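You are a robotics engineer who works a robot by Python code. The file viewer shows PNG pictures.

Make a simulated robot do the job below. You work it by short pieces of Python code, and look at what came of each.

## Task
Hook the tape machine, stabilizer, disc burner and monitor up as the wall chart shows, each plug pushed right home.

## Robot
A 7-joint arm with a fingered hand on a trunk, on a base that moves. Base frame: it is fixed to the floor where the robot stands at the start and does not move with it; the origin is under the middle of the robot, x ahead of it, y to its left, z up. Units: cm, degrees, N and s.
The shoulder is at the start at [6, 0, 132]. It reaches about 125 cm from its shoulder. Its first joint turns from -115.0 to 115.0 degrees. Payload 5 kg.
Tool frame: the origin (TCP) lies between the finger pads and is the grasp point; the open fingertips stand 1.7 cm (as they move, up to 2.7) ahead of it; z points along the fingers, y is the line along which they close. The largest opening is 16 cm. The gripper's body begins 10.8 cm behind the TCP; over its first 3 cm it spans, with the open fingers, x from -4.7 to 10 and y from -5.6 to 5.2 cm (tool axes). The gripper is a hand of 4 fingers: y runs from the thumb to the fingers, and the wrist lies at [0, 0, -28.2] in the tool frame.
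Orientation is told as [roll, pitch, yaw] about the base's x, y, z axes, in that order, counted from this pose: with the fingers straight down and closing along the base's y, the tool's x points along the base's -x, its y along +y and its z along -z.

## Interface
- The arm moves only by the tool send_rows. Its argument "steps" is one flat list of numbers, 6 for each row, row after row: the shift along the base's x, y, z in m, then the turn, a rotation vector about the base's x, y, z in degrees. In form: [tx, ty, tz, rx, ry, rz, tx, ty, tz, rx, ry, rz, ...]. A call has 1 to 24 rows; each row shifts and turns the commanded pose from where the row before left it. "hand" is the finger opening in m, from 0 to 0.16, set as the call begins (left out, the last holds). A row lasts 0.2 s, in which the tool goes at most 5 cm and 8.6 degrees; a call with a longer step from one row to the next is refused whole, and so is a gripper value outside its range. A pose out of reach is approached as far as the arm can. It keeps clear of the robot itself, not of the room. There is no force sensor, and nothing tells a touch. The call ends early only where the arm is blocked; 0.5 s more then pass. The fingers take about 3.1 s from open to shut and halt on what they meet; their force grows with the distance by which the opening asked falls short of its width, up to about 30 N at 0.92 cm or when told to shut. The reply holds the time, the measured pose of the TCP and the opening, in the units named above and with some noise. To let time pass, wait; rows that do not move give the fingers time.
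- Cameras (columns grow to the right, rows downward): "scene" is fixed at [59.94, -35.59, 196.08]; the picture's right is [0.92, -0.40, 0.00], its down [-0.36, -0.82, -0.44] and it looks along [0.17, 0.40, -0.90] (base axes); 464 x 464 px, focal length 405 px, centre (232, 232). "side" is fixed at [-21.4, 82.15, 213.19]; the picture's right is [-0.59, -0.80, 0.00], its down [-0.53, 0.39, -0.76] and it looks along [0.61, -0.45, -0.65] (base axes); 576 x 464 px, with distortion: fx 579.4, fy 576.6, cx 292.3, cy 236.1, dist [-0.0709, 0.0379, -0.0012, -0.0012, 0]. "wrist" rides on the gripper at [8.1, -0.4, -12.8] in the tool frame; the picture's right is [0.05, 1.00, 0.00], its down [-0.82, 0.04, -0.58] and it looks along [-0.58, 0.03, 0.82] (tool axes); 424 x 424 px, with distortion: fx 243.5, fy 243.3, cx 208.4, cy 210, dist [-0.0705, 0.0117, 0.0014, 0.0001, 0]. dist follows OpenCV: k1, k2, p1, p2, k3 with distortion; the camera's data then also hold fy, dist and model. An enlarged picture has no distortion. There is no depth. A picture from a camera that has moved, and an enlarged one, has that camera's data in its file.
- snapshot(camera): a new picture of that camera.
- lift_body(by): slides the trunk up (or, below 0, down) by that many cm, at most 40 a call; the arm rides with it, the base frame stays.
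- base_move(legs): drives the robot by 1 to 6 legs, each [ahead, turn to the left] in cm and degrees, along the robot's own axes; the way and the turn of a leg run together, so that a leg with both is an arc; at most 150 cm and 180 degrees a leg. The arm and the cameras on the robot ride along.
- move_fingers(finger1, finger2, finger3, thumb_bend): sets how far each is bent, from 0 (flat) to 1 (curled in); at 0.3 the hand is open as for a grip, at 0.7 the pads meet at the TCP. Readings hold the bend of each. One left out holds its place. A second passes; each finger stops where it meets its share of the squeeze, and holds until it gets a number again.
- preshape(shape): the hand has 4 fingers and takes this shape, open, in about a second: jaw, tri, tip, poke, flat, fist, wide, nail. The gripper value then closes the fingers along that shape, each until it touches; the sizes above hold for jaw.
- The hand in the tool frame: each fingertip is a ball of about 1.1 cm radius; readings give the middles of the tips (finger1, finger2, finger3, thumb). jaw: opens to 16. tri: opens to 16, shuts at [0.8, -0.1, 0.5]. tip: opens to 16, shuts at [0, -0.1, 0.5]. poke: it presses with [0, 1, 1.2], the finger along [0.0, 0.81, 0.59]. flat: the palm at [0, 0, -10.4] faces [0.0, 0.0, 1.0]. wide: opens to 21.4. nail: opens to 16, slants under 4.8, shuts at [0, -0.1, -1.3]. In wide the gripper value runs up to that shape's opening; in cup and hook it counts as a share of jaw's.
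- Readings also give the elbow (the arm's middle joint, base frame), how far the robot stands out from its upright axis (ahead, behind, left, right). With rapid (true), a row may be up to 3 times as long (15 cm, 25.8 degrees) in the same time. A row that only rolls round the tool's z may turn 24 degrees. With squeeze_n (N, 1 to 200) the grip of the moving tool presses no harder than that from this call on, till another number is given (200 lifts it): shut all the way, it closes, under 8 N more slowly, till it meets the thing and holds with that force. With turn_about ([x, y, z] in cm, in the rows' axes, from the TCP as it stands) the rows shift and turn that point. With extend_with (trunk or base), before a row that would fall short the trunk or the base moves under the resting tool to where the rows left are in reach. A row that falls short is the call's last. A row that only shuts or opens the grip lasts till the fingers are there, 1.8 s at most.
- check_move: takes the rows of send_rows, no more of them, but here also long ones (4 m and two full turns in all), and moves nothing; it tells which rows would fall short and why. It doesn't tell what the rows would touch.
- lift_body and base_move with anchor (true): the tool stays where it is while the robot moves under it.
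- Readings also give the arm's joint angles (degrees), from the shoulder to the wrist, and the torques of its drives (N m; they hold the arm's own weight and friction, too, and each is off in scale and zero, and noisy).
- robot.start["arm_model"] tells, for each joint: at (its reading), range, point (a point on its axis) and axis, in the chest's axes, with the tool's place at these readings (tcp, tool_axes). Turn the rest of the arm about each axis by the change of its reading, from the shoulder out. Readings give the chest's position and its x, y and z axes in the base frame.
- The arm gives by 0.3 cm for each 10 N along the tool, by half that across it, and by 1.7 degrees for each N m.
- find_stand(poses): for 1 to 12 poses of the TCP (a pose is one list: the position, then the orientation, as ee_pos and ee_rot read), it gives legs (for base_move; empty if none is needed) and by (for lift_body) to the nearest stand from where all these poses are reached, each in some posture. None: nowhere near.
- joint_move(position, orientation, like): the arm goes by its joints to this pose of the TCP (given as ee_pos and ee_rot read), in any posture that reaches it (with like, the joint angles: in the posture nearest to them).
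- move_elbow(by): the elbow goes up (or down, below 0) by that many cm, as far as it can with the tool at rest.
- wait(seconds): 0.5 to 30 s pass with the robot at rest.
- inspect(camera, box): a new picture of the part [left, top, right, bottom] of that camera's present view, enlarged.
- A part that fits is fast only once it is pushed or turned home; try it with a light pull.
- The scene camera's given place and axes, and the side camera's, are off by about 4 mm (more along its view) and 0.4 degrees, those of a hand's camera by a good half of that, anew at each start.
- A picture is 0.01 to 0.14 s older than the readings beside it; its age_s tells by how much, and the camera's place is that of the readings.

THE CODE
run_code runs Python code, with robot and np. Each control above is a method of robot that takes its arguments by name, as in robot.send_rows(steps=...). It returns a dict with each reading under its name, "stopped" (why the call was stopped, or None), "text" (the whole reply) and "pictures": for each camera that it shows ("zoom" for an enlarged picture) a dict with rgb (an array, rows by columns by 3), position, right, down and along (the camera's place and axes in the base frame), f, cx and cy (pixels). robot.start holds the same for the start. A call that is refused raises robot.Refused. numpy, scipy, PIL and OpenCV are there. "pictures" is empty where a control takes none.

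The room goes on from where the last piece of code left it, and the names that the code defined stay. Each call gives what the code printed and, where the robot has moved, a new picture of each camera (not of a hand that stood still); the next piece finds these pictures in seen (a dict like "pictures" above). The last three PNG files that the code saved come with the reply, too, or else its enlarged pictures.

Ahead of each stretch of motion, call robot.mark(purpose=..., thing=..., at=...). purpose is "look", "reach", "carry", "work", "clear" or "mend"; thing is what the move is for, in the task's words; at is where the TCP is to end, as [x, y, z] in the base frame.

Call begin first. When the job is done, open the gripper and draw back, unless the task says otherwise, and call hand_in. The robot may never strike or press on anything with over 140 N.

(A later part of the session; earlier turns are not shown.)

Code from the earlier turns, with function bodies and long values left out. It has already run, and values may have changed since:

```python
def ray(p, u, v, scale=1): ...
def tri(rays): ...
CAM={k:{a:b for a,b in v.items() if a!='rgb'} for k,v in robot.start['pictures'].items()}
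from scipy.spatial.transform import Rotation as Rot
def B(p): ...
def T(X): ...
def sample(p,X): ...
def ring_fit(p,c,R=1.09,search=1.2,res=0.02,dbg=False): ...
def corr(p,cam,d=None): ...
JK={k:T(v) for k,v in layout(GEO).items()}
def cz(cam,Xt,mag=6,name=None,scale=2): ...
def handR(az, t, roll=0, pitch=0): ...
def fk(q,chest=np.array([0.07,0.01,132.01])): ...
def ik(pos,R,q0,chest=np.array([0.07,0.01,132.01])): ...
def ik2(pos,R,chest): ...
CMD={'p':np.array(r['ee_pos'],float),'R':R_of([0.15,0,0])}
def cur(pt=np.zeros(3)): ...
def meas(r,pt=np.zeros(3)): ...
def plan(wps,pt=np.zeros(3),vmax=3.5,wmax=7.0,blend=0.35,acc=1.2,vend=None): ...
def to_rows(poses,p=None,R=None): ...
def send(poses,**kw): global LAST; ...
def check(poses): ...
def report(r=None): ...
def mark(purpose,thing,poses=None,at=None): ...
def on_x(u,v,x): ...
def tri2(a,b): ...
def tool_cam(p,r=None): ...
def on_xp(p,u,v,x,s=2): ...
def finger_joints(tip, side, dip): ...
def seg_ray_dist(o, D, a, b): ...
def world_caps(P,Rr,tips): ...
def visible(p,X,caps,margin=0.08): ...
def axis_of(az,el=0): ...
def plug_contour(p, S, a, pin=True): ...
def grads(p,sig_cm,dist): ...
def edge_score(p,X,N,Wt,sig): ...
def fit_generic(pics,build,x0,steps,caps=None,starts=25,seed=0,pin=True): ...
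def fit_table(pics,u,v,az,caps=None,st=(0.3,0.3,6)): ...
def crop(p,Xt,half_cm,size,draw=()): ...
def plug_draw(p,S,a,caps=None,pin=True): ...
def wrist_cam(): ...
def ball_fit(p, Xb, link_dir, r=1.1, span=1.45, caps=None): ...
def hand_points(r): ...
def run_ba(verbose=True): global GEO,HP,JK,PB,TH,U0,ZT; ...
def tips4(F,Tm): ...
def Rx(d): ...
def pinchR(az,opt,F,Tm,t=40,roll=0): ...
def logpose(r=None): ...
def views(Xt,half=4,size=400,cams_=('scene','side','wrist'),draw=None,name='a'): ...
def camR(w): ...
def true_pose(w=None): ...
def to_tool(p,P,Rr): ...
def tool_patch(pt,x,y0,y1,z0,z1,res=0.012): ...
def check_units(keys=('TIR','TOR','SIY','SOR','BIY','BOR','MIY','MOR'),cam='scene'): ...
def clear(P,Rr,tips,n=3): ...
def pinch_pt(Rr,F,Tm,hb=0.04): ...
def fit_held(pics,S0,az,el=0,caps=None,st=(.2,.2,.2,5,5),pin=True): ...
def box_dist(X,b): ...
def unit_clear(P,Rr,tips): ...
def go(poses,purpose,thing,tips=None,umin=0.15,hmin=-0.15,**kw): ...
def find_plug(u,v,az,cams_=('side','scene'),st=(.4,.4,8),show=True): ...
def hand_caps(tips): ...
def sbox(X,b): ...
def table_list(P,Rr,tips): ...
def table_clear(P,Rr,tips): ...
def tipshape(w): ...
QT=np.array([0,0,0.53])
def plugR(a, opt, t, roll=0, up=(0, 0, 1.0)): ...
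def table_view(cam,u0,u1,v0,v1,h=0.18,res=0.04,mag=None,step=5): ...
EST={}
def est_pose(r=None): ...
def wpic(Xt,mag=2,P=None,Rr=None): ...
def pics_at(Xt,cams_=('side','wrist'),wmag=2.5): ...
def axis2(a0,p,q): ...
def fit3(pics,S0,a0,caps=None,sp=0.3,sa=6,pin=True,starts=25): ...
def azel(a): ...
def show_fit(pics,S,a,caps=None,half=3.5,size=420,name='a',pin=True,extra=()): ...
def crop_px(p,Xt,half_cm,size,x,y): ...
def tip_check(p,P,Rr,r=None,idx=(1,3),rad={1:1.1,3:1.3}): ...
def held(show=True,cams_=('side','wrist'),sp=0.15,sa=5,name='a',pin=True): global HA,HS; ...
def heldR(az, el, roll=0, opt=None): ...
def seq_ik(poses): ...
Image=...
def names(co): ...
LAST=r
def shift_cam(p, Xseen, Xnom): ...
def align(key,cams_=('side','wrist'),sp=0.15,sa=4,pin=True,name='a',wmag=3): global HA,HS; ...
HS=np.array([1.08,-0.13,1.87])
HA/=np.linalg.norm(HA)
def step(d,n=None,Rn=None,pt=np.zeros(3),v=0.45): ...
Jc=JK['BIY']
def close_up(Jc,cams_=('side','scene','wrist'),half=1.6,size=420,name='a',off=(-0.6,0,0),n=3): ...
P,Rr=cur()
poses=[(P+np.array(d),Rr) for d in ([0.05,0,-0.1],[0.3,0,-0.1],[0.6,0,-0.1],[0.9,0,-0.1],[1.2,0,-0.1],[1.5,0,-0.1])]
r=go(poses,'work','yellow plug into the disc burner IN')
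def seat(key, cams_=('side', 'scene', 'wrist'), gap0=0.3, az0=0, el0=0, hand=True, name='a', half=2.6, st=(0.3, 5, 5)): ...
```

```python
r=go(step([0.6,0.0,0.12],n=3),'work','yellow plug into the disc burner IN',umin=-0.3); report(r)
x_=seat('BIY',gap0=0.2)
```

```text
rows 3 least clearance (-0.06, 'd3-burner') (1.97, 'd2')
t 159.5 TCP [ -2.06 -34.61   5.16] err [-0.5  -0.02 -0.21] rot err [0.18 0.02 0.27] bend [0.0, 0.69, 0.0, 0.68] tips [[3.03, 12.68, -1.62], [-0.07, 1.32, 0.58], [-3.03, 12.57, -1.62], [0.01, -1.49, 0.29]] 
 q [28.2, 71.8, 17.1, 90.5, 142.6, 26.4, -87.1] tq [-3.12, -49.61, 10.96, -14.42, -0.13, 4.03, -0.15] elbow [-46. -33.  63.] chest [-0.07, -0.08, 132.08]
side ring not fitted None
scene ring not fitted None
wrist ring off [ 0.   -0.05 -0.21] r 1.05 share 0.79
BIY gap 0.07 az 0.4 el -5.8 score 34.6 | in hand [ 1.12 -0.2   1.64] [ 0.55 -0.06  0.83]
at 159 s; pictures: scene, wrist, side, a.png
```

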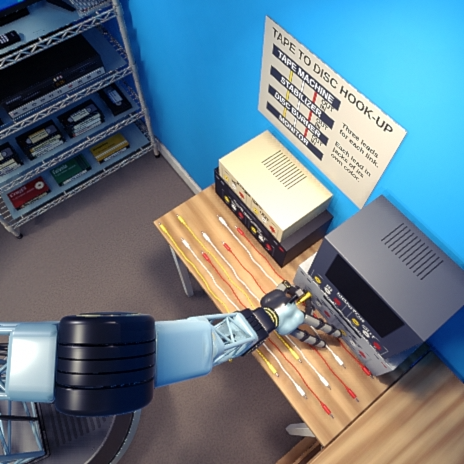

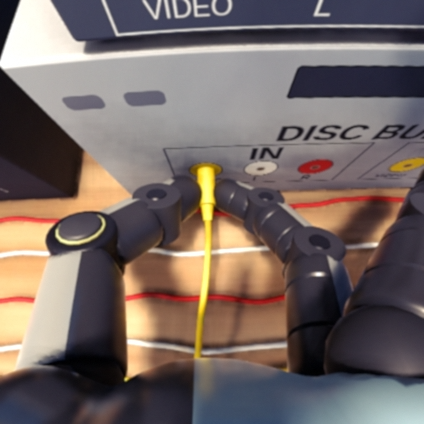

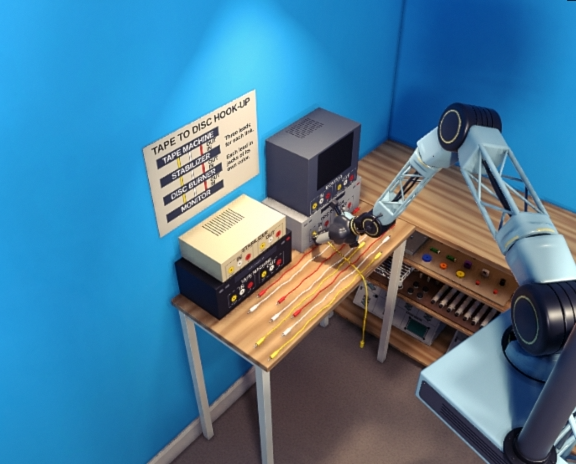

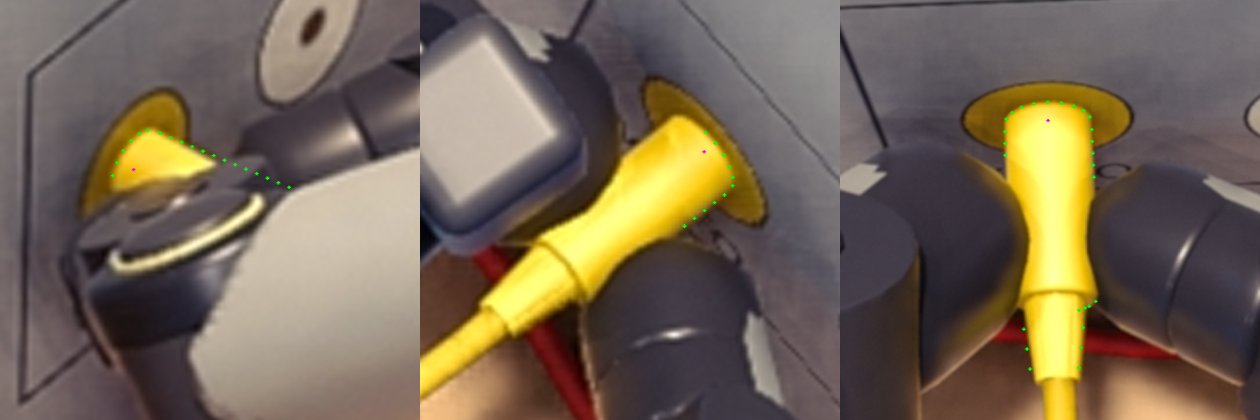

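```python
r=go(step([0.22,0.0,0.03],n=1),'work','yellow plug into the disc burner IN',umin=-0.5); report(r)
x_=seat('BIY',gap0=0.05,st=(0.15,3,4))
```

```text
rows 1 least clearance (-0.28, 'd3-burner') (2.08, 'd2')
t 159.8 TCP [ -2.03 -34.62   5.15] err [-0.69 -0.03 -0.25] rot err [0.18 0.02 0.27] bend [0.0, 0.69, 0.0, 0.68] tips [[3.03, 12.68, -1.62], [-0.07, 1.32, 0.58], [-3.03, 12.57, -1.62], [0.01, -1.49, 0.29]] 
 q [28.2, 71.8, 17.1, 90.5, 142.6, 26.3, -87.0] tq [-4.37, -51.21, 11.64, -15.61, -0.12, 4.65, -0.12] elbow [-46. -33.  63.] chest [-0.08, -0.08, 132.08]
side ring not fitted None
scene ring not fitted None
wrist ring off [ 0.   -0.06 -0.21] r 1.05 share 0.79
BIY gap 0.08 az 0.4 el -7.0 score 33.4 | in hand [ 1.1  -0.2   1.61] [ 0.53 -0.05  0.84]
at 160 s; pictures: scene, wrist, side, a.png
```

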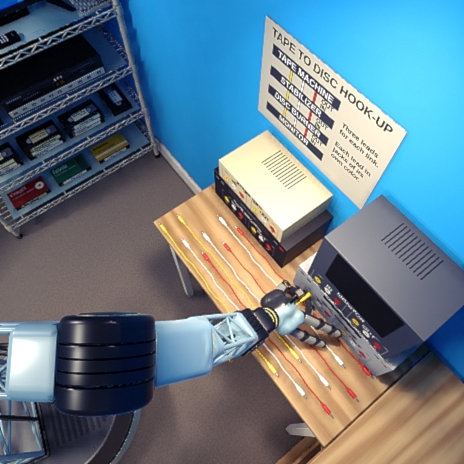

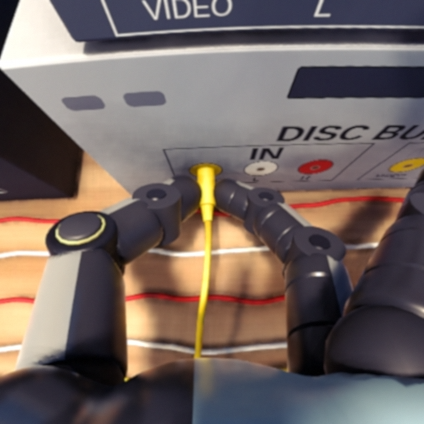

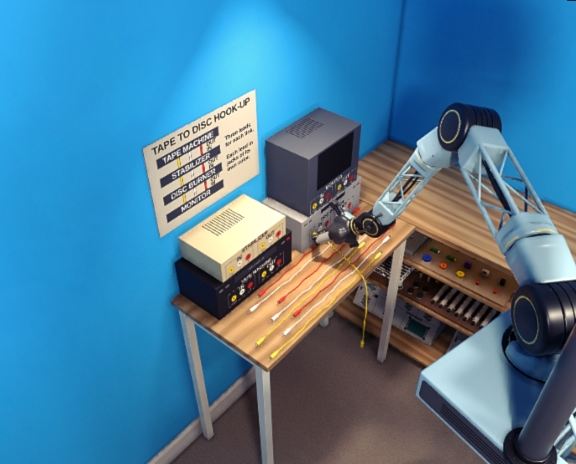

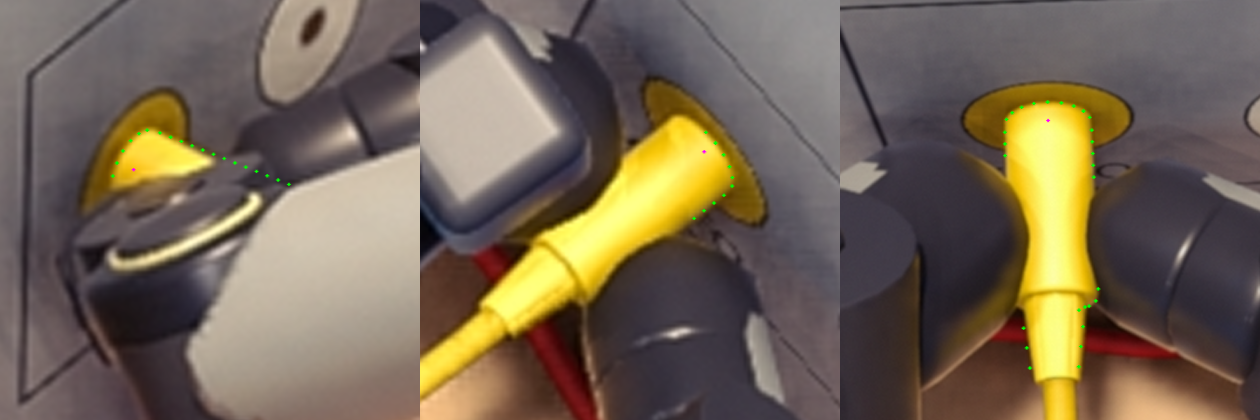

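```python
r=go(step([-0.9,0.0,-0.12],n=3),'work','yellow plug in the disc burner IN (light pull)',umin=-0.5); report(r)
x_=seat('BIY',gap0=0.05,st=(0.15,3,4))
def cord_u(u0,v,cams_=('scene','side'),half=0.9,dv=0.6,ps=None):
    out=[]
    for k,c in enumerate(cams_):
        p=cz(c,[u0,v,0.18],6) if ps is None else ps[k]; us=np.arange(u0-half,u0+half,0.01); vs=np.linspace(v-dv,v+dv,13)
        uu,vv=np.meshgrid(us,vs); I=sample(p,B(np.stack([uu,vv,np.full_like(uu,0.175)],-1))).astype(float).mean(0)
        bg=np.median(np.vstack([I[:25],I[-25:]]),0); n=I/I.sum(1,keepdims=True); d=np.linalg.norm(n-bg/bg.sum(),axis=1)*(I.sum(1)>0.55*bg.sum())
        w=np.clip(d-0.5*d.max(),0,None); out.append(round(float((w*us).sum()/w.sum()),2))
    return out
for v in (-2.8,-7.8): print(v,cord_u(-18.0,v))
print(find_plug(-18.22,2.7,90))
print([ (j['range']) for j in robot.start['arm_model']['joints']] if 'joints' in robot.start['arm_model'] else robot.start['arm_model'])
```

```text
rows 3 least clearance (0.02, 'd3-burner') (1.96, 'd2')
t 160.7 TCP [ -2.22 -34.53   5.1 ] err [ 0.02  0.06 -0.18] rot err [ 0.21 -0.18  0.05] bend [0.0, 0.69, 0.0, 0.68] tips [[3.03, 12.68, -1.62], [-0.07, 1.32, 0.58], [-3.03, 12.57, -1.62], [0.01, -1.49, 0.29]] 
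 q [28.6, 71.8, 17.5, 90.9, 143.3, 26.8, -88.1] tq [-1.24, -45.33, 7.06, -7.52, -0.34, 1.57, -0.01] elbow [-46. -33.  64.] chest [-0.1, -0.04, 131.95]
side ring not fitted None
scene ring not fitted None
wrist ring off [ 0.   -0.07 -0.27] r 1.06 share 0.81
BIY gap 0.06 az -0.5 el -4.6 score 35.7 | in hand [ 1.21 -0.19  1.71] [ 0.56 -0.04  0.82]
-2.8 [-18.16, -18.02]
-7.8 [-18.11, -18.09]
plug [-18.22   2.73  89.79] 65.9
(array([-18.22,   2.73,   0.58]), array([0., 1., 0.]), np.float64(89.79129146570831))
{'at': [0.17, 24.0, 19.17, 110.11, -10.35, 47.54, -65.53], 'range': [[-112.0, 112.0], [-18.0, 155.0], [-147.0, 147.0], [2.0, 147.0], [-164.0, 164.0], [-115.0, 115.0], [-172.0, 172.0]], 'point': [[5.99, -0.01, -9.99], [5.99, -0.02, 0.01], [12.08, -0.04, 13.69], [30.02, 1.33, 43.95], [42.86, 6.32, 37.14], [63.89, 15.93, 16.0], [63.89, 15.93, 9.0]], 'axis': [[0.0001, 0.0001, -1.0], [0.003, 1.0, 0.0001], [0.4066, -0.0013, 0.9136], [-0.2972, 0.9454, 0.1337], [0.6714, 0.3065, -0.6747], [-0.4143, 0.9101, 0.0011], [-0.0001, 0.0011, -1.0]], 'slides': [False, False, False, False, False, False, False], 'tcp': [63.89, 15.96, -12.17], 'tool_axes': [[-1.0, -0.0001, 0.0001], [-0.0001, 1.0, 0.0011], [-0.0001, 0.0011, -1.0]]}
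at 161 s; pictures: scene, wrist, side, a.png, b.png
```

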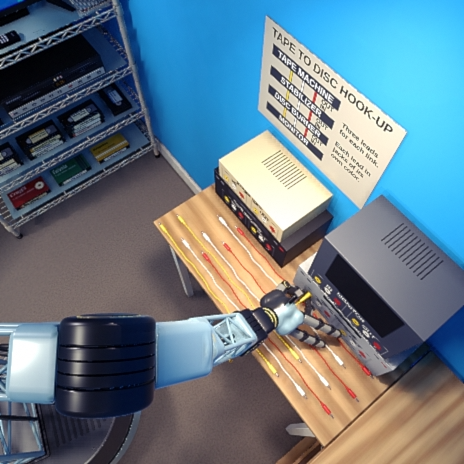

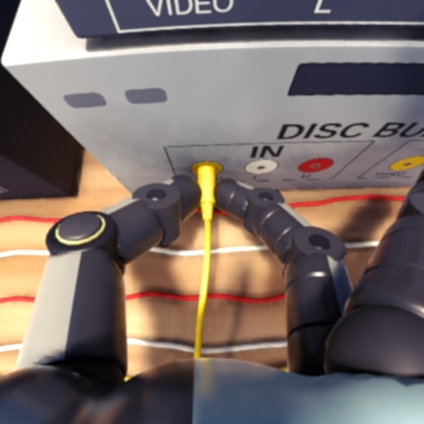

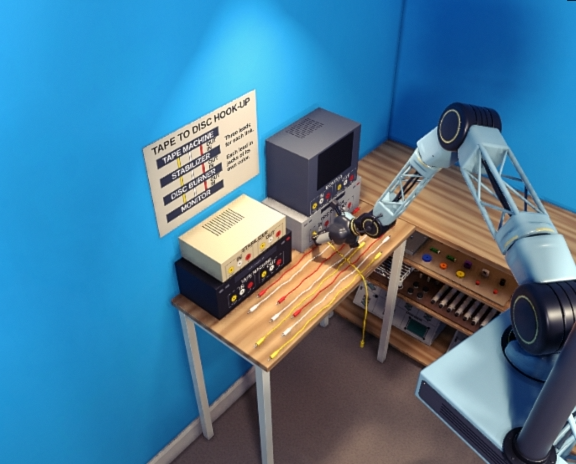

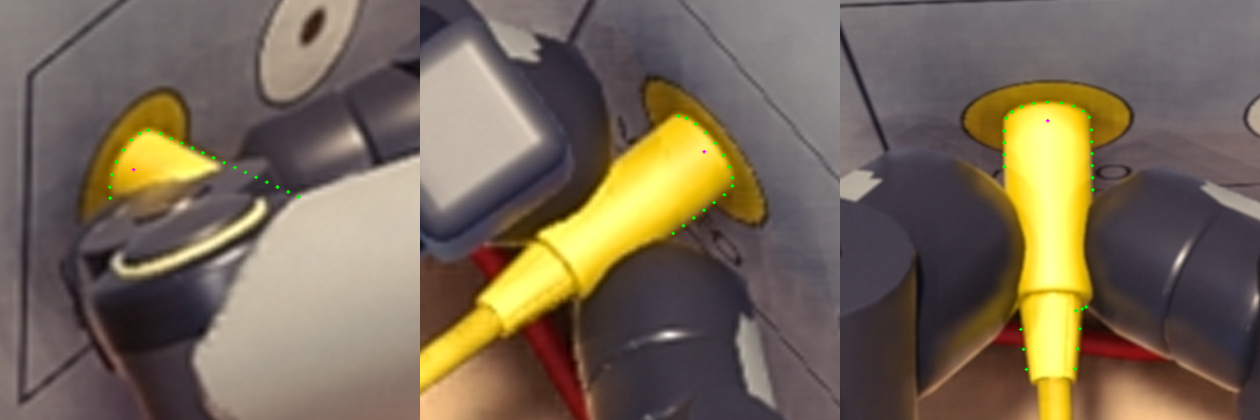

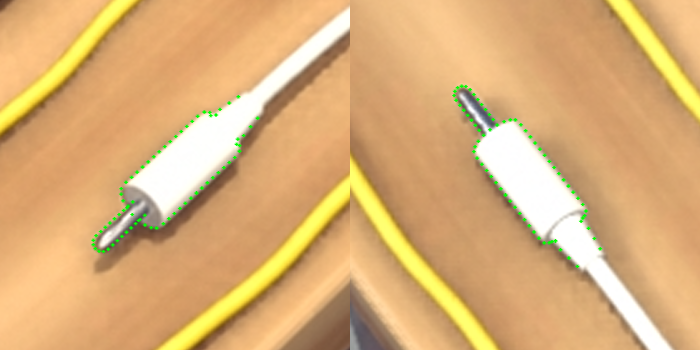

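```python
def pressR(lean=0,yaw=0):
    Rp=np.array([[1,0,0],[0,-1,0],[0,0,-1.]])
    return Rot.from_euler('z',yaw,degrees=True).as_matrix()@Rot.from_euler('y',-lean,degrees=True).as_matrix()@Rp
print(pressR(30)[:,2])
P,Rr=cur()
poses=[(P,Rr)]+plan([(P+np.array([-4,0,4.5]),Rr),((-15,-14,9),pressR(10)),((-18.1,-5.4,3.6),pressR(0))],vmax=3.5,acc=0.9)
mark('clear','yellow plug',poses[:6])
tp=tipshape(2.6)
print(min(unit_clear(p,R_,tp) for p,R_ in poses[3:]),min(table_clear(p,R_,tp) for p,R_ in poses))
print(check(poses))
r=go(poses,'reach','white lead',tips=tp,umin=-0.5,hand=0.026); report(r)
x_=seat('BIY',cams_=('side','scene'),gap0=0.05,st=(0.15,3,4))
```

```text
[ 0.5   0.   -0.87]
(3.49, 'd3-burner') (1.85, 'd3')
every row is in reach
fingertips at the last pose, as now bent (base frame): [[75.8, -0.1, 85.2], [70.2, 10.3, 83.0], [70.0, -1.4, 85.2], [69.5, 13.0, 83.3]]
rows 16 least clearance (0.43, 'd3-burner') (1.85, 'd3')
t 165.4 TCP [-17.92  -5.59   3.37] err [ 0.18 -0.19 -0.23] rot err [ 0.3  -0.2  -0.01] bend [0.01, 0.63, 0.01, 0.64] tips [[3.02, 12.45, -1.45], [-0.02, 2.41, 0.64], [-3.03, 12.49, -1.44], [-0.02, -2.5, 0.38]] 
 q [3.1, 61.1, 16.9, 100.7, 141.9, -23.8, -62.9] tq [0.61, -42.53, 5.24, -7.43, -0.02, 0.05, -0.07] elbow [-39. -14.  72.] chest [0.0, -0.04, 131.85]
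side ring not fitted None
scene ring off [0.   0.01 0.  ] r 1.06 share 0.85
BIY gap 0.20 az 1.4 el -14.6 score 25.9 | in hand [17.83 28.93 -1.69] [ 0.97 -0.02  0.25]
at 165 s; pictures: scene, wrist, side, a.png
```

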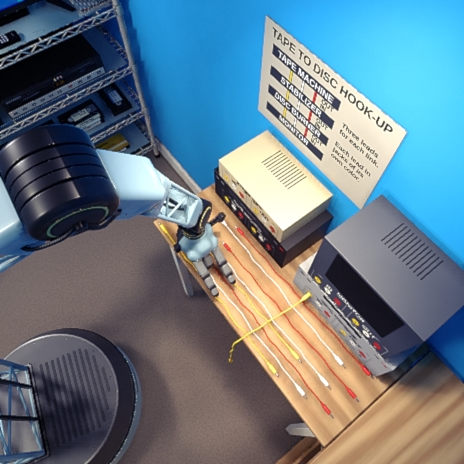

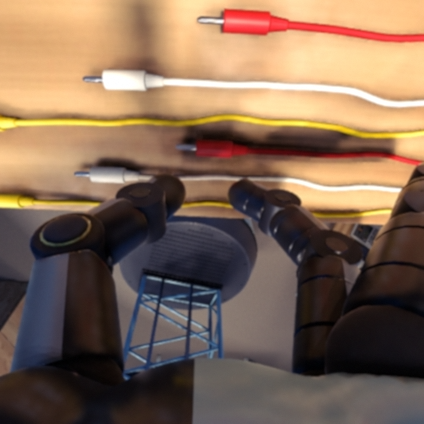

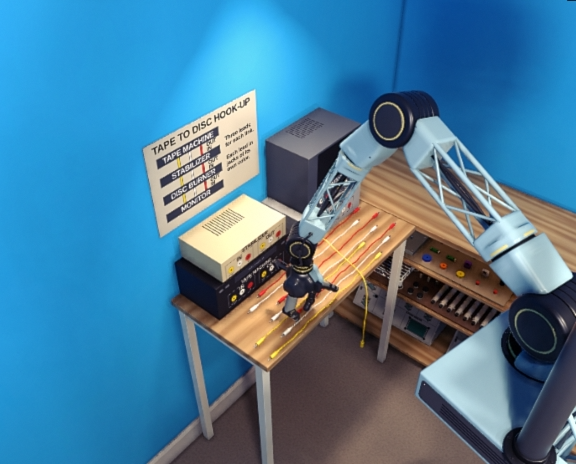

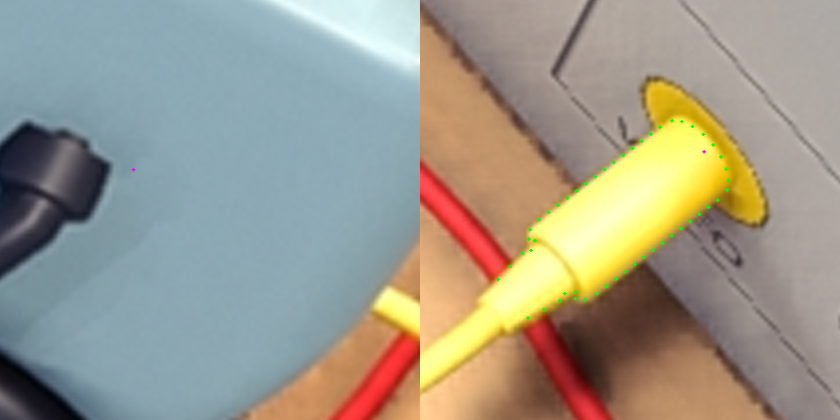

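```python
Pt,Rt=est_pose(); print('est',Pt,'cam',true_pose(EST['w'])[0],'cmd',cur()[0])
for (u,v) in [(-8.76,-6.0),(-11.89,0.66),(-15.87,-4.77),(-18.22,2.73)]:
    q=wpic([u,v,0.5],2.5); x_,s=fit_table([q],u,v,90,caps=world_caps(Pt,Rt,LAST['fingertips']),st=(0.3,0.3,4)); print((u,v),'seen off',x_[:2]-[u,v],round(s,1))
q=wpic([-18.1,-5.4,0.5],2)
print([cord_u(-18.1,v,cams_=('wrist',),ps=[q],half=0.7) for v in (-5,-6.2)])
dr=tip_check(q,Pt,Rt)
Image.fromarray(crop(q,[-18.1,-5.4,1],5,600,dr)).save('a.png')
```

```text
est [-17.98  -5.55   3.48] cam [-18.03  -5.5    3.59] cmd [-18.1  -5.4   3.6]
(-8.76, -6.0) seen off [-0.03  0.07] 38.1
(-11.89, 0.66) seen off [-0.01  0.04] 35.4
(-15.87, -4.77) seen off [0.   0.05] 31.0
(-18.22, 2.73) seen off [0.03 0.01] 33.7
[[-18.35], [-18.23]]
 tip 1 seen off by (tool axes) [-0.09  0.06 -0.06] 19.8
 tip 3 seen off by (tool axes) [-0.06 -0.15 -0.06] 19.0
at 165 s; pictures: a.png
```

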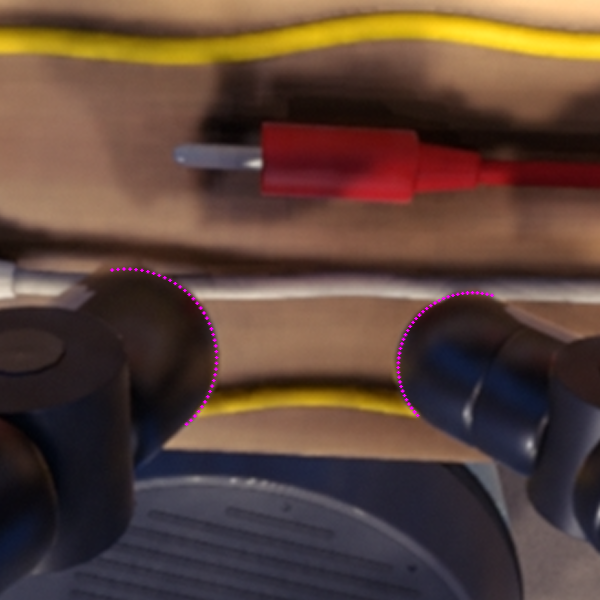

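```python
P,Rr=cur()
p0=np.array([-18.27,-5.4,2.04])
poses=[((P+p0)/2+[-0.05,0,-0.2],Rr),(p0+[0,0,0.2],Rr),(p0,Rr),(p0,Rr)]
CM=dict(CMD); CMD['p']=B(p0)
poses+=plan([(p0+[0,21.15,0],Rr)],vmax=2.2,acc=0.5); CMD.update(CM)
r=go(poses,'work','white lead (slide it to the edge)'); report(r)
ps=views([-18.2,18,-4],half=7,cams_=('scene','side'),size=450)
```

```text
rows 18 least clearance (7.94, 'cam-stab') (0.3, 'd1')
t 169.4 TCP [-18.32  15.65   1.88] err [-0.05 -0.1  -0.16] rot err [ 0.   -0.1   0.09] bend [0.02, 0.65, 0.01, 0.63] tips [[3.04, 12.45, -1.44], [0.0, 2.14, 0.61], [-3.01, 12.39, -1.42], [0.02, -2.6, 0.41]] 
 q [-15.0, 63.8, 18.1, 97.0, 139.8, -25.7, -43.3] tq [0.69, -42.28, 6.09, -6.78, -0.05, 0.22, -0.03] elbow [-36.   1.  70.] chest [0.05, -0.05, 132.0]
at 170 s; pictures: scene, wrist, side, a.png
```

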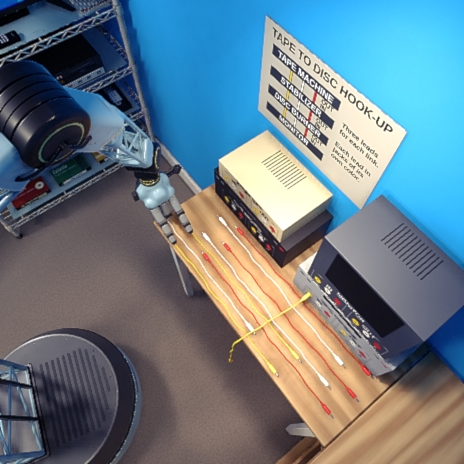

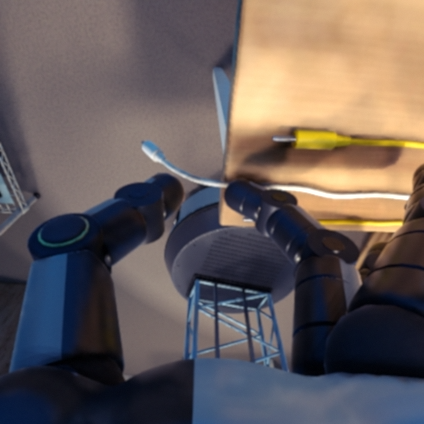

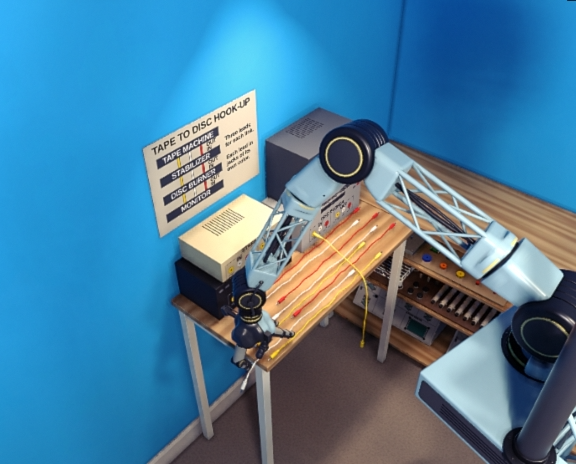

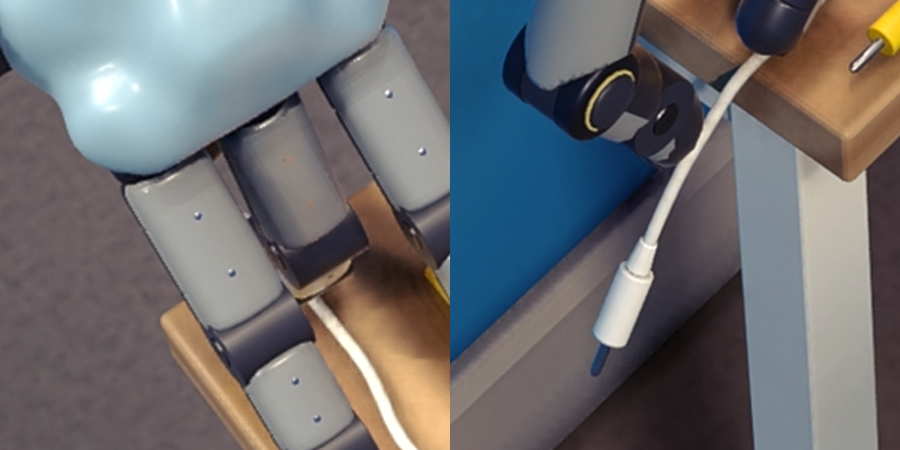

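```python
def hang_fit(S0,a0,cams_=('side','wrist'),sp=0.4,sa=8,name='a',wmag=2.5,starts=25):
    Pt,Rt=est_pose(); caps=world_caps(Pt,Rt,LAST['fingertips'])
    ps=pics_at(np.array(S0)-np.array(a0),cams_,wmag); S,a,s=fit3(ps,np.array(S0,float),a0,caps,sp,sa,starts=starts)
    print('plug: shoulder',S,'az,el',azel(a),'score',round(s,1)); show_fit(ps,S,a,caps,name=name); return S,a
Pt,Rt=est_pose()
w=dict(EST['w']); cs=corr(CAM['side'],'side')
X,e=tri([ray(w,146,146),ray(cs,244.5,385)]); print(T(X),e)
S,a=hang_fit(T(X),axis_of(90,-55),sp=0.6,sa=10,starts=60)
```

```text
[-18.16  20.67  -5.19] [0.51, 0.51]
plug: shoulder [-18.29  21.03  -6.24] az,el [ 88.5 -56.9] score 58.3
at 170 s; pictures: a.png
```

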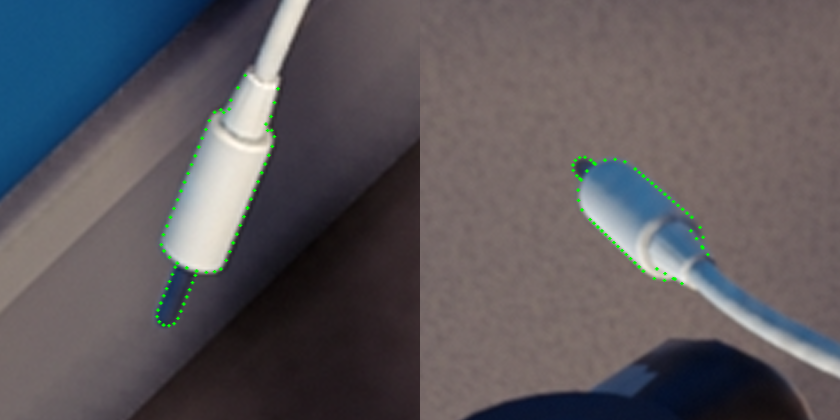

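```python
def standoff(S,a,up,t=53,back=4.0,opt='B',roll=0,g=1.8):
    Rg=plugR(a,opt,t,roll,up=up); M=np.array(S)-g*np.array(a); return M-back*Rg[:,2],Rg
Sg=np.array([-18.3,19.3,-7.7]); ag=axis_of(89,-67)
Pg,Rg=standoff(Sg,ag,(0,1,0))
P,Rr=cur(QT)
poses=plan([(P+[0,0.5,3.2],Rr),(Pg+[0,0.8,5.5],Rot.from_euler('z',-25,degrees=True).as_matrix()@Rg),(Pg,Rg)],pt=QT,vmax=3.0,wmax=8,acc=0.9)
print(check(poses)); print(seq_ik(poses)[-1])
r=go(poses,'reach','white plug'); report(r)
S,a=hang_fit(Sg,ag,sp=0.5,sa=7,starts=50)
```

```text
every row is in reach
fingertips at the last pose, as now bent (base frame): [[74.9, 42.0, 79.2], [65.7, 36.2, 77.8], [76.3, 36.3, 80.5], [61.2, 35.1, 78.0]]
(array([ -18.,   73.,   28.,   89.,  116.,  -46., -110.]), np.float64(0.0))
rows 15 least clearance (6.3, 'd0-tape') (1.12, 'd1')
t 173.9 TCP [-18.39  19.69  -1.79] err [-0.05  0.   -0.15] rot err [ 0.3   0.13 -0.03] bend [0.02, 0.63, 0.01, 0.63] tips [[3.04, 12.45, -1.44], [0.0, 2.4, 0.7], [-3.01, 12.39, -1.42], [0.02, -2.6, 0.41]] 
 q [-17.3, 73.1, 28.1, 88.5, 115.6, -45.7, -110.2] tq [0.83, -44.86, 8.41, -6.56, -0.32, -0.37, 0.07] elbow [-34.   4.  63.] chest [0.02, -0.04, 132.14]
plug: shoulder [-18.32  19.15  -7.7 ] az,el [ 87.4 -69. ] score 47.6
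at 174 s; pictures: scene, wrist, side, a.png
```

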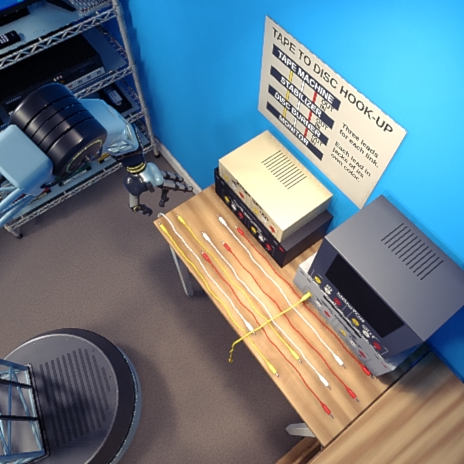

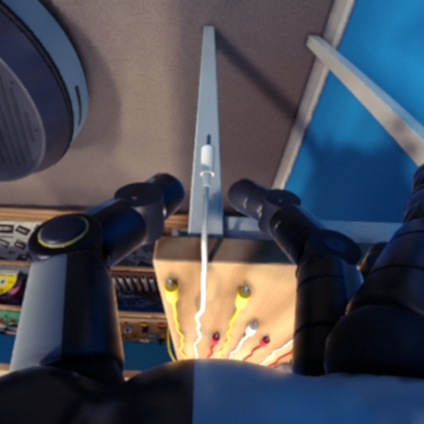

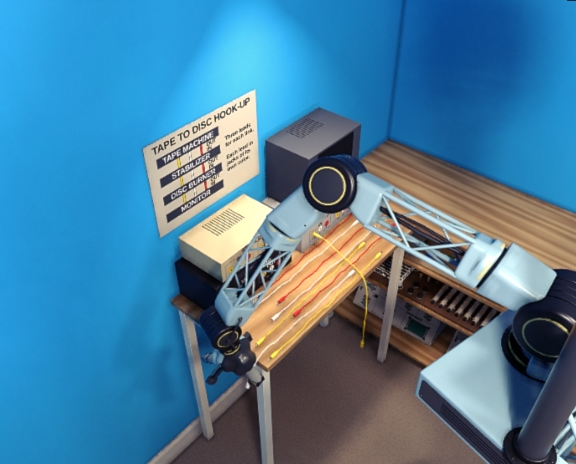

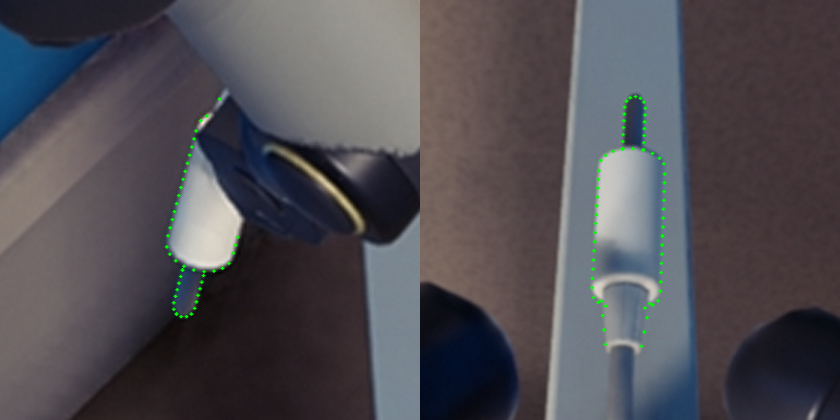

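```python
def go_in(S,a,up,thing,t=53,g=1.8,opt='B',roll=0,**kw):
    Pe,Re=EST['P'],EST['R']; Pc,Rc=cur(); err=Pe-Pc
    M,Rg=standoff(S,a,up,t,0,opt,roll,g)
    return go(plan([(M-err,Rg)],pt=QT,vmax=1.6,acc=0.6),'reach',thing,**kw)
def between(S,a,**kw):
    S,a=hang_fit(S,a,sp=0.15,sa=3,**kw); Pt,Rt=EST['P'],EST['R']; s=Rt.T@(S-Pt); at=Rt.T@a
    g=(s-QT)@at; off=s-g*at-QT; nrm=np.cross([0,1,0],at); nrm/=np.linalg.norm(nrm)
    print('g %.2f  across %.2f  along the pinch %.2f  tilt %.1f'%(g,off@nrm,off[1],np.degrees(np.arctan2(at[2],abs(at[0]))))); return S,a,g,off@nrm,off[1]
def close_on(S,a,thing,w=0.0035,f=20):
    global HS,HA
    Pt,Rt=EST['P'],EST['R']; HS=Rt.T@(S-Pt); HA=Rt.T@a
    P,Rr=cur(); r=go([(P,Rr)]*3,'reach',thing,hand=w,squeeze_n=f); report(r); print('width',r['grip_width']); return r
r=go_in(S,a,(0,1,0),'white plug'); report(r)
S,a,g_,o1,o2=between(S,a,name='b')
if abs(o1)<0.15 and abs(o2)<0.4 and 1.6<g_<2.0:
    r=close_on(S,a,'white plug'); pics,S,a=held()
```

```text
rows 5 least clearance (7.2, 'd2-tape') (0.73, 'd2')
t 175.4 TCP [-18.34  18.57  -5.47] err [-0.04 -0.12 -0.12] rot err [ 0.23  0.15 -0.06] bend [0.02, 0.63, 0.01, 0.63] tips [[3.04, 12.45, -1.44], [0.0, 2.4, 0.7], [-3.01, 12.39, -1.42], [0.02, -2.6, 0.41]] 
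 q [-18.9, 76.6, 26.0, 86.0, 113.2, -45.4, -108.0] tq [0.41, -45.39, 7.22, -6.06, -0.35, -0.41, 0.03] elbow [-34.   5.  60.] chest [0.02, -0.02, 132.14]
plug: shoulder [-18.34  19.14  -7.66] az,el [ 88.2 -67.4] score 54.2
g 1.81  across 0.00  along the pinch -0.04  tilt 51.5
rows 3 least clearance (7.33, 'd2-tape') (0.73, 'd2')
t 177.3 TCP [-18.35  18.6   -5.48] err [-0.05 -0.09 -0.13] rot err [ 0.23  0.15 -0.06] bend [0.19, 0.7, 0.16, 0.67] tips [[2.97, 10.43, 0.01], [-0.03, 1.18, 0.63], [-3.05, 10.68, -0.06], [0.01, -1.64, 0.3]] 
 q [-18.9, 76.6, 26.0, 86.0, 113.2, -45.4, -108.0] tq [0.7, -45.53, 7.58, -6.37, -0.35, -0.55, 0.07] elbow [-34.   5.  60.] chest [0.03, -0.02, 132.14]
width 0.76
held: shoulder [ 1.08 -0.27  1.87] axis [ 0.63 -0.05  0.78] tilt 51.1 yaw -2.6 g 1.77 off the pinch line [-0.03 -0.04  0.02] score 38.1 | world [-18.57  19.14  -7.59] [ 94.1 -66.9]
at 177 s; pictures: scene, wrist, side, b.png, a.png
```

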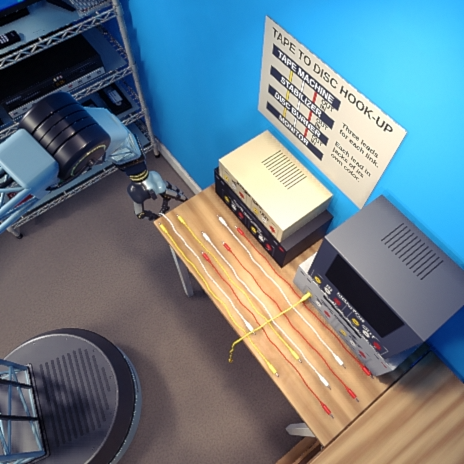

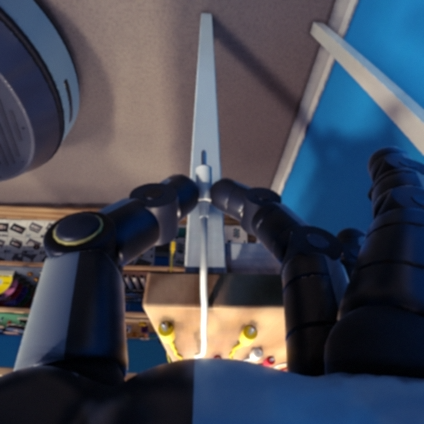

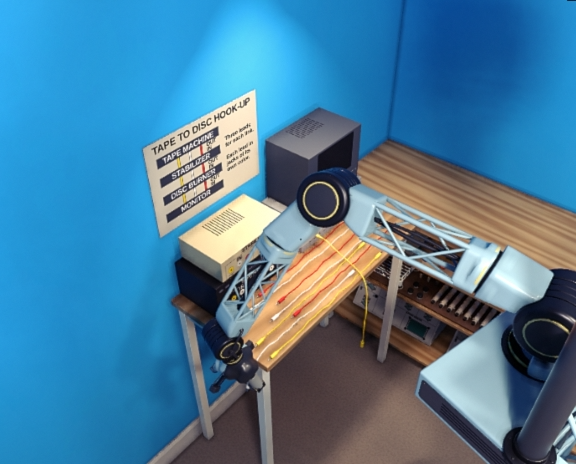

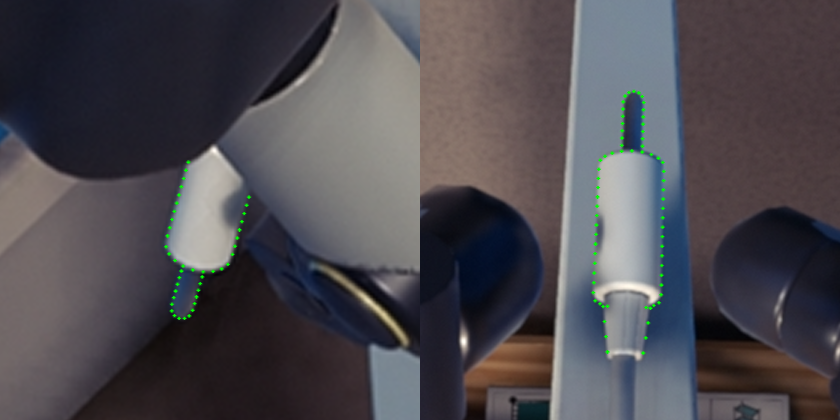

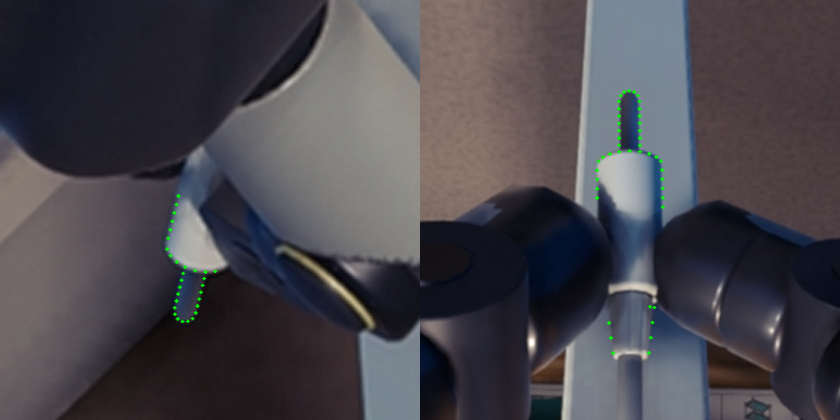

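```python
def segdist(a,b,c,d,n=25):
    s=np.linspace(0,1,n)[:,None]; X=a*(1-s)+b*s; Y=c*(1-s)+d*s
    return np.sqrt(((X[:,None]-Y[None])**2).sum(-1)).min()
def plug_caps(key):
    Jc=JK[key]; e=np.array([-1.,0,0])
    return [(Jc+0.3*e,Jc+2.1*e,0.56),(Jc+2.3*e,Jc+3.3*e,0.36),(Jc+3.3*e,Jc+9*e+[0,0,-0.8],0.2)]
def nb_clear(P,Rr,tips,keys):
    out=[]
    for a_,b_,r_,nm in hand_caps(tips):
        for k in keys:
            out.append((round(min(segdist(P+Rr@a_,P+Rr@b_,c_,d_)-r_-rr for c_,d_,rr in plug_caps(k)),2),nm+'-'+k))
    return sorted(out)[:2]
for roll in (-22,-26,-30,-35,-40):
    Rr=heldR(0,0,roll); P=JK['BIW']-Rr@HS
    for f3 in ([-3,12.6,-1.6],[-3,1.3,0.6],[-3,-1.0,-0.5]):
        tp=[[3,12.6,-1.6],[0,1.2,0.6],f3,[0,-1.6,0.3]]
        print(roll,f3,'nb',nb_clear(P,Rr,tp,['BIY']),'table',table_list(P,Rr,tp)[:3],'unit',unit_clear(P,Rr,tp))
```

```text
-22 [-3, 12.6, -1.6] nb [(np.float64(0.52), 'd3-BIY'), (np.float64(1.07), 'm3-BIY')] table [(-2.37, 'd2'), (-0.38, 'm2'), (1.78, 'd0')] unit (0.54, 'd3-burner')
-22 [-3, 1.3, 0.6] nb [(np.float64(0.52), 'd3-BIY'), (np.float64(1.07), 'm3-BIY')] table [(1.15, 'd2'), (1.41, 'm2'), (1.78, 'd0')] unit (0.54, 'd3-burner')
-22 [-3, -1.0, -0.5] nb [(np.float64(0.52), 'd3-BIY'), (np.float64(0.95), 'd2-BIY')] table [(1.78, 'd0'), (2.25, 'm2'), (2.35, 'd2')] unit (0.54, 'd3-burner')
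-26 [-3, 12.6, -1.6] nb [(np.float64(0.65), 'd3-BIY'), (np.float64(1.28), 'm3-BIY')] table [(-2.31, 'd2'), (-1.06, 'm2'), (0.87, 'd0')] unit (0.54, 'd3-burner')
-26 [-3, 1.3, 0.6] nb [(np.float64(0.65), 'd3-BIY'), (np.float64(1.28), 'm3-BIY')] table [(0.87, 'd0'), (1.14, 'd2'), (1.25, 'm2')] unit (0.54, 'd3-burner')
-26 [-3, -1.0, -0.5] nb [(np.float64(0.65), 'd3-BIY'), (np.float64(0.84), 'd2-BIY')] table [(0.87, 'd0'), (2.19, 'm2'), (2.29, 'd2')] unit (0.54, 'd3-burner')
-30 [-3, 12.6, -1.6] nb [(np.float64(0.77), 'd3-BIY'), (np.float64(1.5), 'm3-BIY')] table [(-2.35, 'd2'), (-1.72, 'm2'), (-0.02, 'd0')] unit (0.54, 'd3-burner')
-30 [-3, 1.3, 0.6] nb [(np.float64(0.77), 'd3-BIY'), (np.float64(1.5), 'm3-BIY')] table [(-0.02, 'd0'), (1.11, 'm2'), (1.14, 'd2')] unit (0.54, 'd3-burner')
-30 [-3, -1.0, -0.5] nb [(np.float64(0.73), 'd2-BIY'), (np.float64(0.77), 'd3-BIY')] table [(-0.02, 'd0'), (2.09, 'm0'), (2.14, 'm2')] unit (0.54, 'd3-burner')
-35 [-3, 12.6, -1.6] nb [(np.float64(0.9), 'd3-BIY'), (np.float64(1.76), 'm3-BIY')] table [(-2.5, 'm2'), (-2.4, 'd2'), (-1.12, 'd0')] unit (0.54, 'd3-burner')
-35 [-3, 1.3, 0.6] nb [(np.float64(0.9), 'd3-BIY'), (np.float64(1.76), 'm3-BIY')] table [(-1.12, 'd0'), (0.94, 'm2'), (1.04, 'd2')] unit (0.54, 'd3-burner')
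-35 [-3, -1.0, -0.5] nb [(np.float64(0.61), 'd2-BIY'), (np.float64(0.9), 'd3-BIY')] table [(-1.12, 'd0'), (1.06, 'm0'), (2.09, 'm2')] unit (0.54, 'd3-burner')
-40 [-3, 12.6, -1.6] nb [(np.float64(1.01), 'd3-BIY'), (np.float64(2.02), 'm3-BIY')] table [(-2.96, 'd2'), (-2.37, 'm2'), (-2.17, 'd0')] unit (0.54, 'd3-burner')
-40 [-3, 1.3, 0.6] nb [(np.float64(1.01), 'd3-BIY'), (np.float64(2.02), 'm3-BIY')] table [(-2.17, 'd0'), (0.05, 'm0'), (0.8, 'm2')] unit (0.54, 'd3-burner')
-40 [-3, -1.0, -0.5] nb [(np.float64(0.52), 'd2-BIY'), (np.float64(1.01), 'd3-BIY')] table [(-2.17, 'd0'), (0.05, 'm0'), (2.06, 'm2')] unit (0.54, 'd3-burner')
at 177 s; pictures: none, as the robot has not moved
```

```python
Pt,Rt=est_pose(); q=wpic(Pt+Rt@np.array([0,0,-0.5]),1.5)
tp=LAST['fingertips']; dr=[]
for i,side in ((1,1),(3,-1)):
    t_=np.array(tp[i],float); t_[0]=0; Jn=finger_joints(t_,side,20); print(i,np.round(Jn,2).tolist())
for a_,b_,r_,nm in hand_caps(tp):
    if nm[1:] in '13' and nm[0] in 'md':
        for X in (a_,b_):
            Xb=B(Pt+Rt@X); d=Xb-q['position']; d/=np.linalg.norm(d); e1=np.cross(d,[0,0,1.]); e1/=np.linalg.norm(e1); e2=np.cross(d,e1)
            dr.append((np.array([Xb+r_*(np.cos(t)*e1+np.sin(t)*e2) for t in np.linspace(0,6.28,40)]),(0,255,0)))
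        dr.append((B(Pt+Rt@(a_+[1.3,0,0]))[None],(255,0,255)))
q2=dict(q); q2['rgb']=(255*(np.asarray(q['rgb'])/255.)**0.55).astype(np.uint8)
Image.fromarray(crop(q2,Pt+Rt@np.array([0,0,-0.5]),8,900,dr)).save('a.png')
for roll in (0,-4,-8,-12,-16):
    Rr=heldR(0,0,roll); P=JK['BIW']-Rr@HS; tp=[[3,12.6,-1.6],[0,1.2,0.6],[-3,12.6,-1.6],[0,-1.6,0.3]]
    print(roll,'nb',nb_clear(P,Rr,tp,['BIY']),'table',table_list(P,Rr,tp)[:2])
```

```text
1 [[0.0, 3.5, -11.2], [0.0, 4.61, -5.15], [0.0, 2.97, -1.29], [0.0, 1.18, 0.63]]
3 [[0.0, -3.5, -11.2], [0.0, -5.32, -5.33], [0.0, -3.51, -1.54], [0.0, -1.64, 0.3]]
0 nb [(np.float64(-0.31), 'd3-BIY'), (np.float64(-0.24), 'm3-BIY')] table [(2.2, 'd2'), (3.63, 'm2')]
-4 nb [(np.float64(-0.15), 'd3-BIY'), (np.float64(0.0), 'm3-BIY')] table [(1.33, 'd2'), (2.88, 'm2')]
-8 nb [(np.float64(0.01), 'd3-BIY'), (np.float64(0.24), 'm3-BIY')] table [(0.48, 'd2'), (2.14, 'm2')]
-12 nb [(np.float64(0.16), 'd3-BIY'), (np.float64(0.48), 'm3-BIY')] table [(-0.37, 'd2'), (1.4, 'm2')]
-16 nb [(np.float64(0.31), 'd3-BIY'), (np.float64(0.72), 'm3-BIY')] table [(-1.19, 'd2'), (0.67, 'm2')]
at 177 s; pictures: a.png
```

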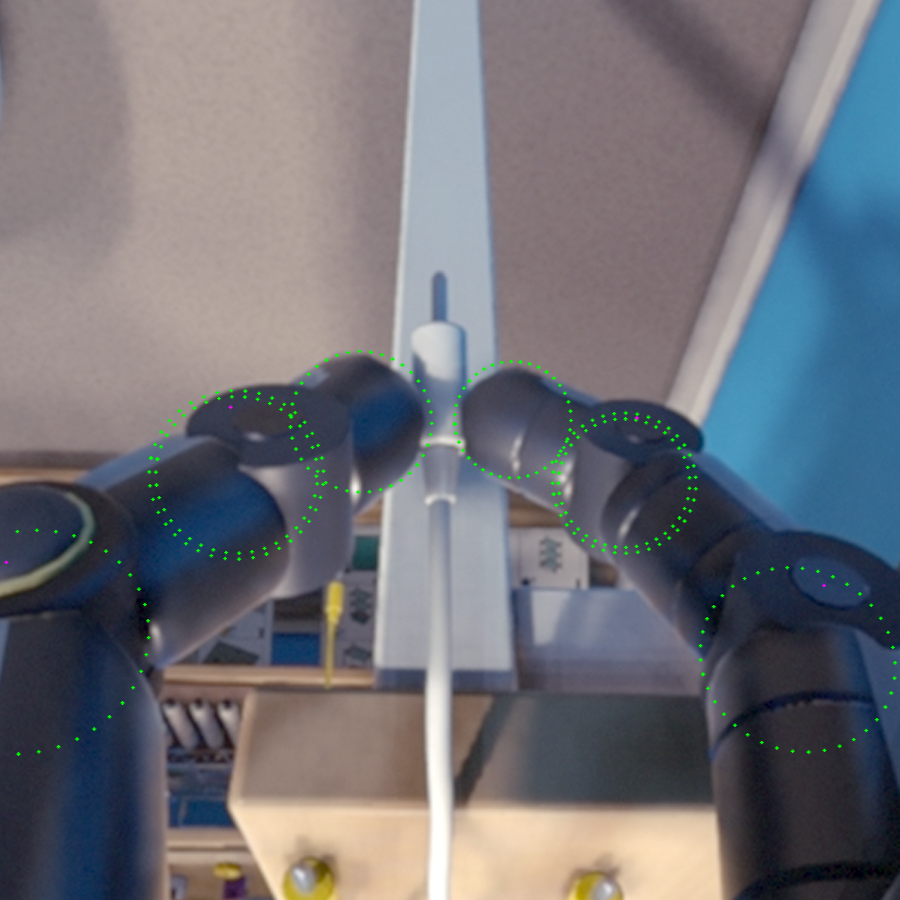

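```python
P,Rr=cur(); cl=[]
for f3 in ([-3,10.5,0],[-3,8,0.9],[-3,6,1.2],[-3,4,1.1],[-3,1.5,0.6]):
    cl.append(table_list(P,Rr,[[3,12.6,-1.6],[0,1.2,0.6],f3,[0,-1.6,0.3]])[0])
print(cl)
if min(cl)[0]>0.2:
    mark('carry','white lead'); r=robot.move_fingers(finger1=0.0,finger3=0.68); LAST=r; report(r); pics,S,a=held()
```

```text
[(0.73, 'd2'), (0.69, 'm2'), (0.65, 'm2'), (0.66, 'm2'), (0.67, 'm2')]
t 178.4 TCP [-18.35  18.6   -5.48] err [-0.05 -0.09 -0.13] rot err [ 0.23  0.15 -0.06] bend [0.04, 0.7, 0.35, 0.67] tips [[2.99, 12.27, -1.32], [-0.03, 1.18, 0.63], [-2.94, 7.56, 1.36], [0.01, -1.64, 0.3]] 
 q [-18.9, 76.6, 26.0, 86.0, 113.2, -45.4, -108.0] tq [0.75, -45.43, 7.54, -6.28, -0.32, -0.46, 0.06] elbow [-34.   5.  60.] chest [0.03, -0.02, 132.14]
held: shoulder [ 1.08 -0.27  1.86] axis [ 0.62 -0.05  0.78] tilt 51.5 yaw -2.6 g 1.76 off the pinch line [-0.01 -0.04  0.01] score 38.3 | world [-18.57  19.15  -7.57] [ 94.3 -67.3]
at 178 s; pictures: scene, wrist, side, a.png
```

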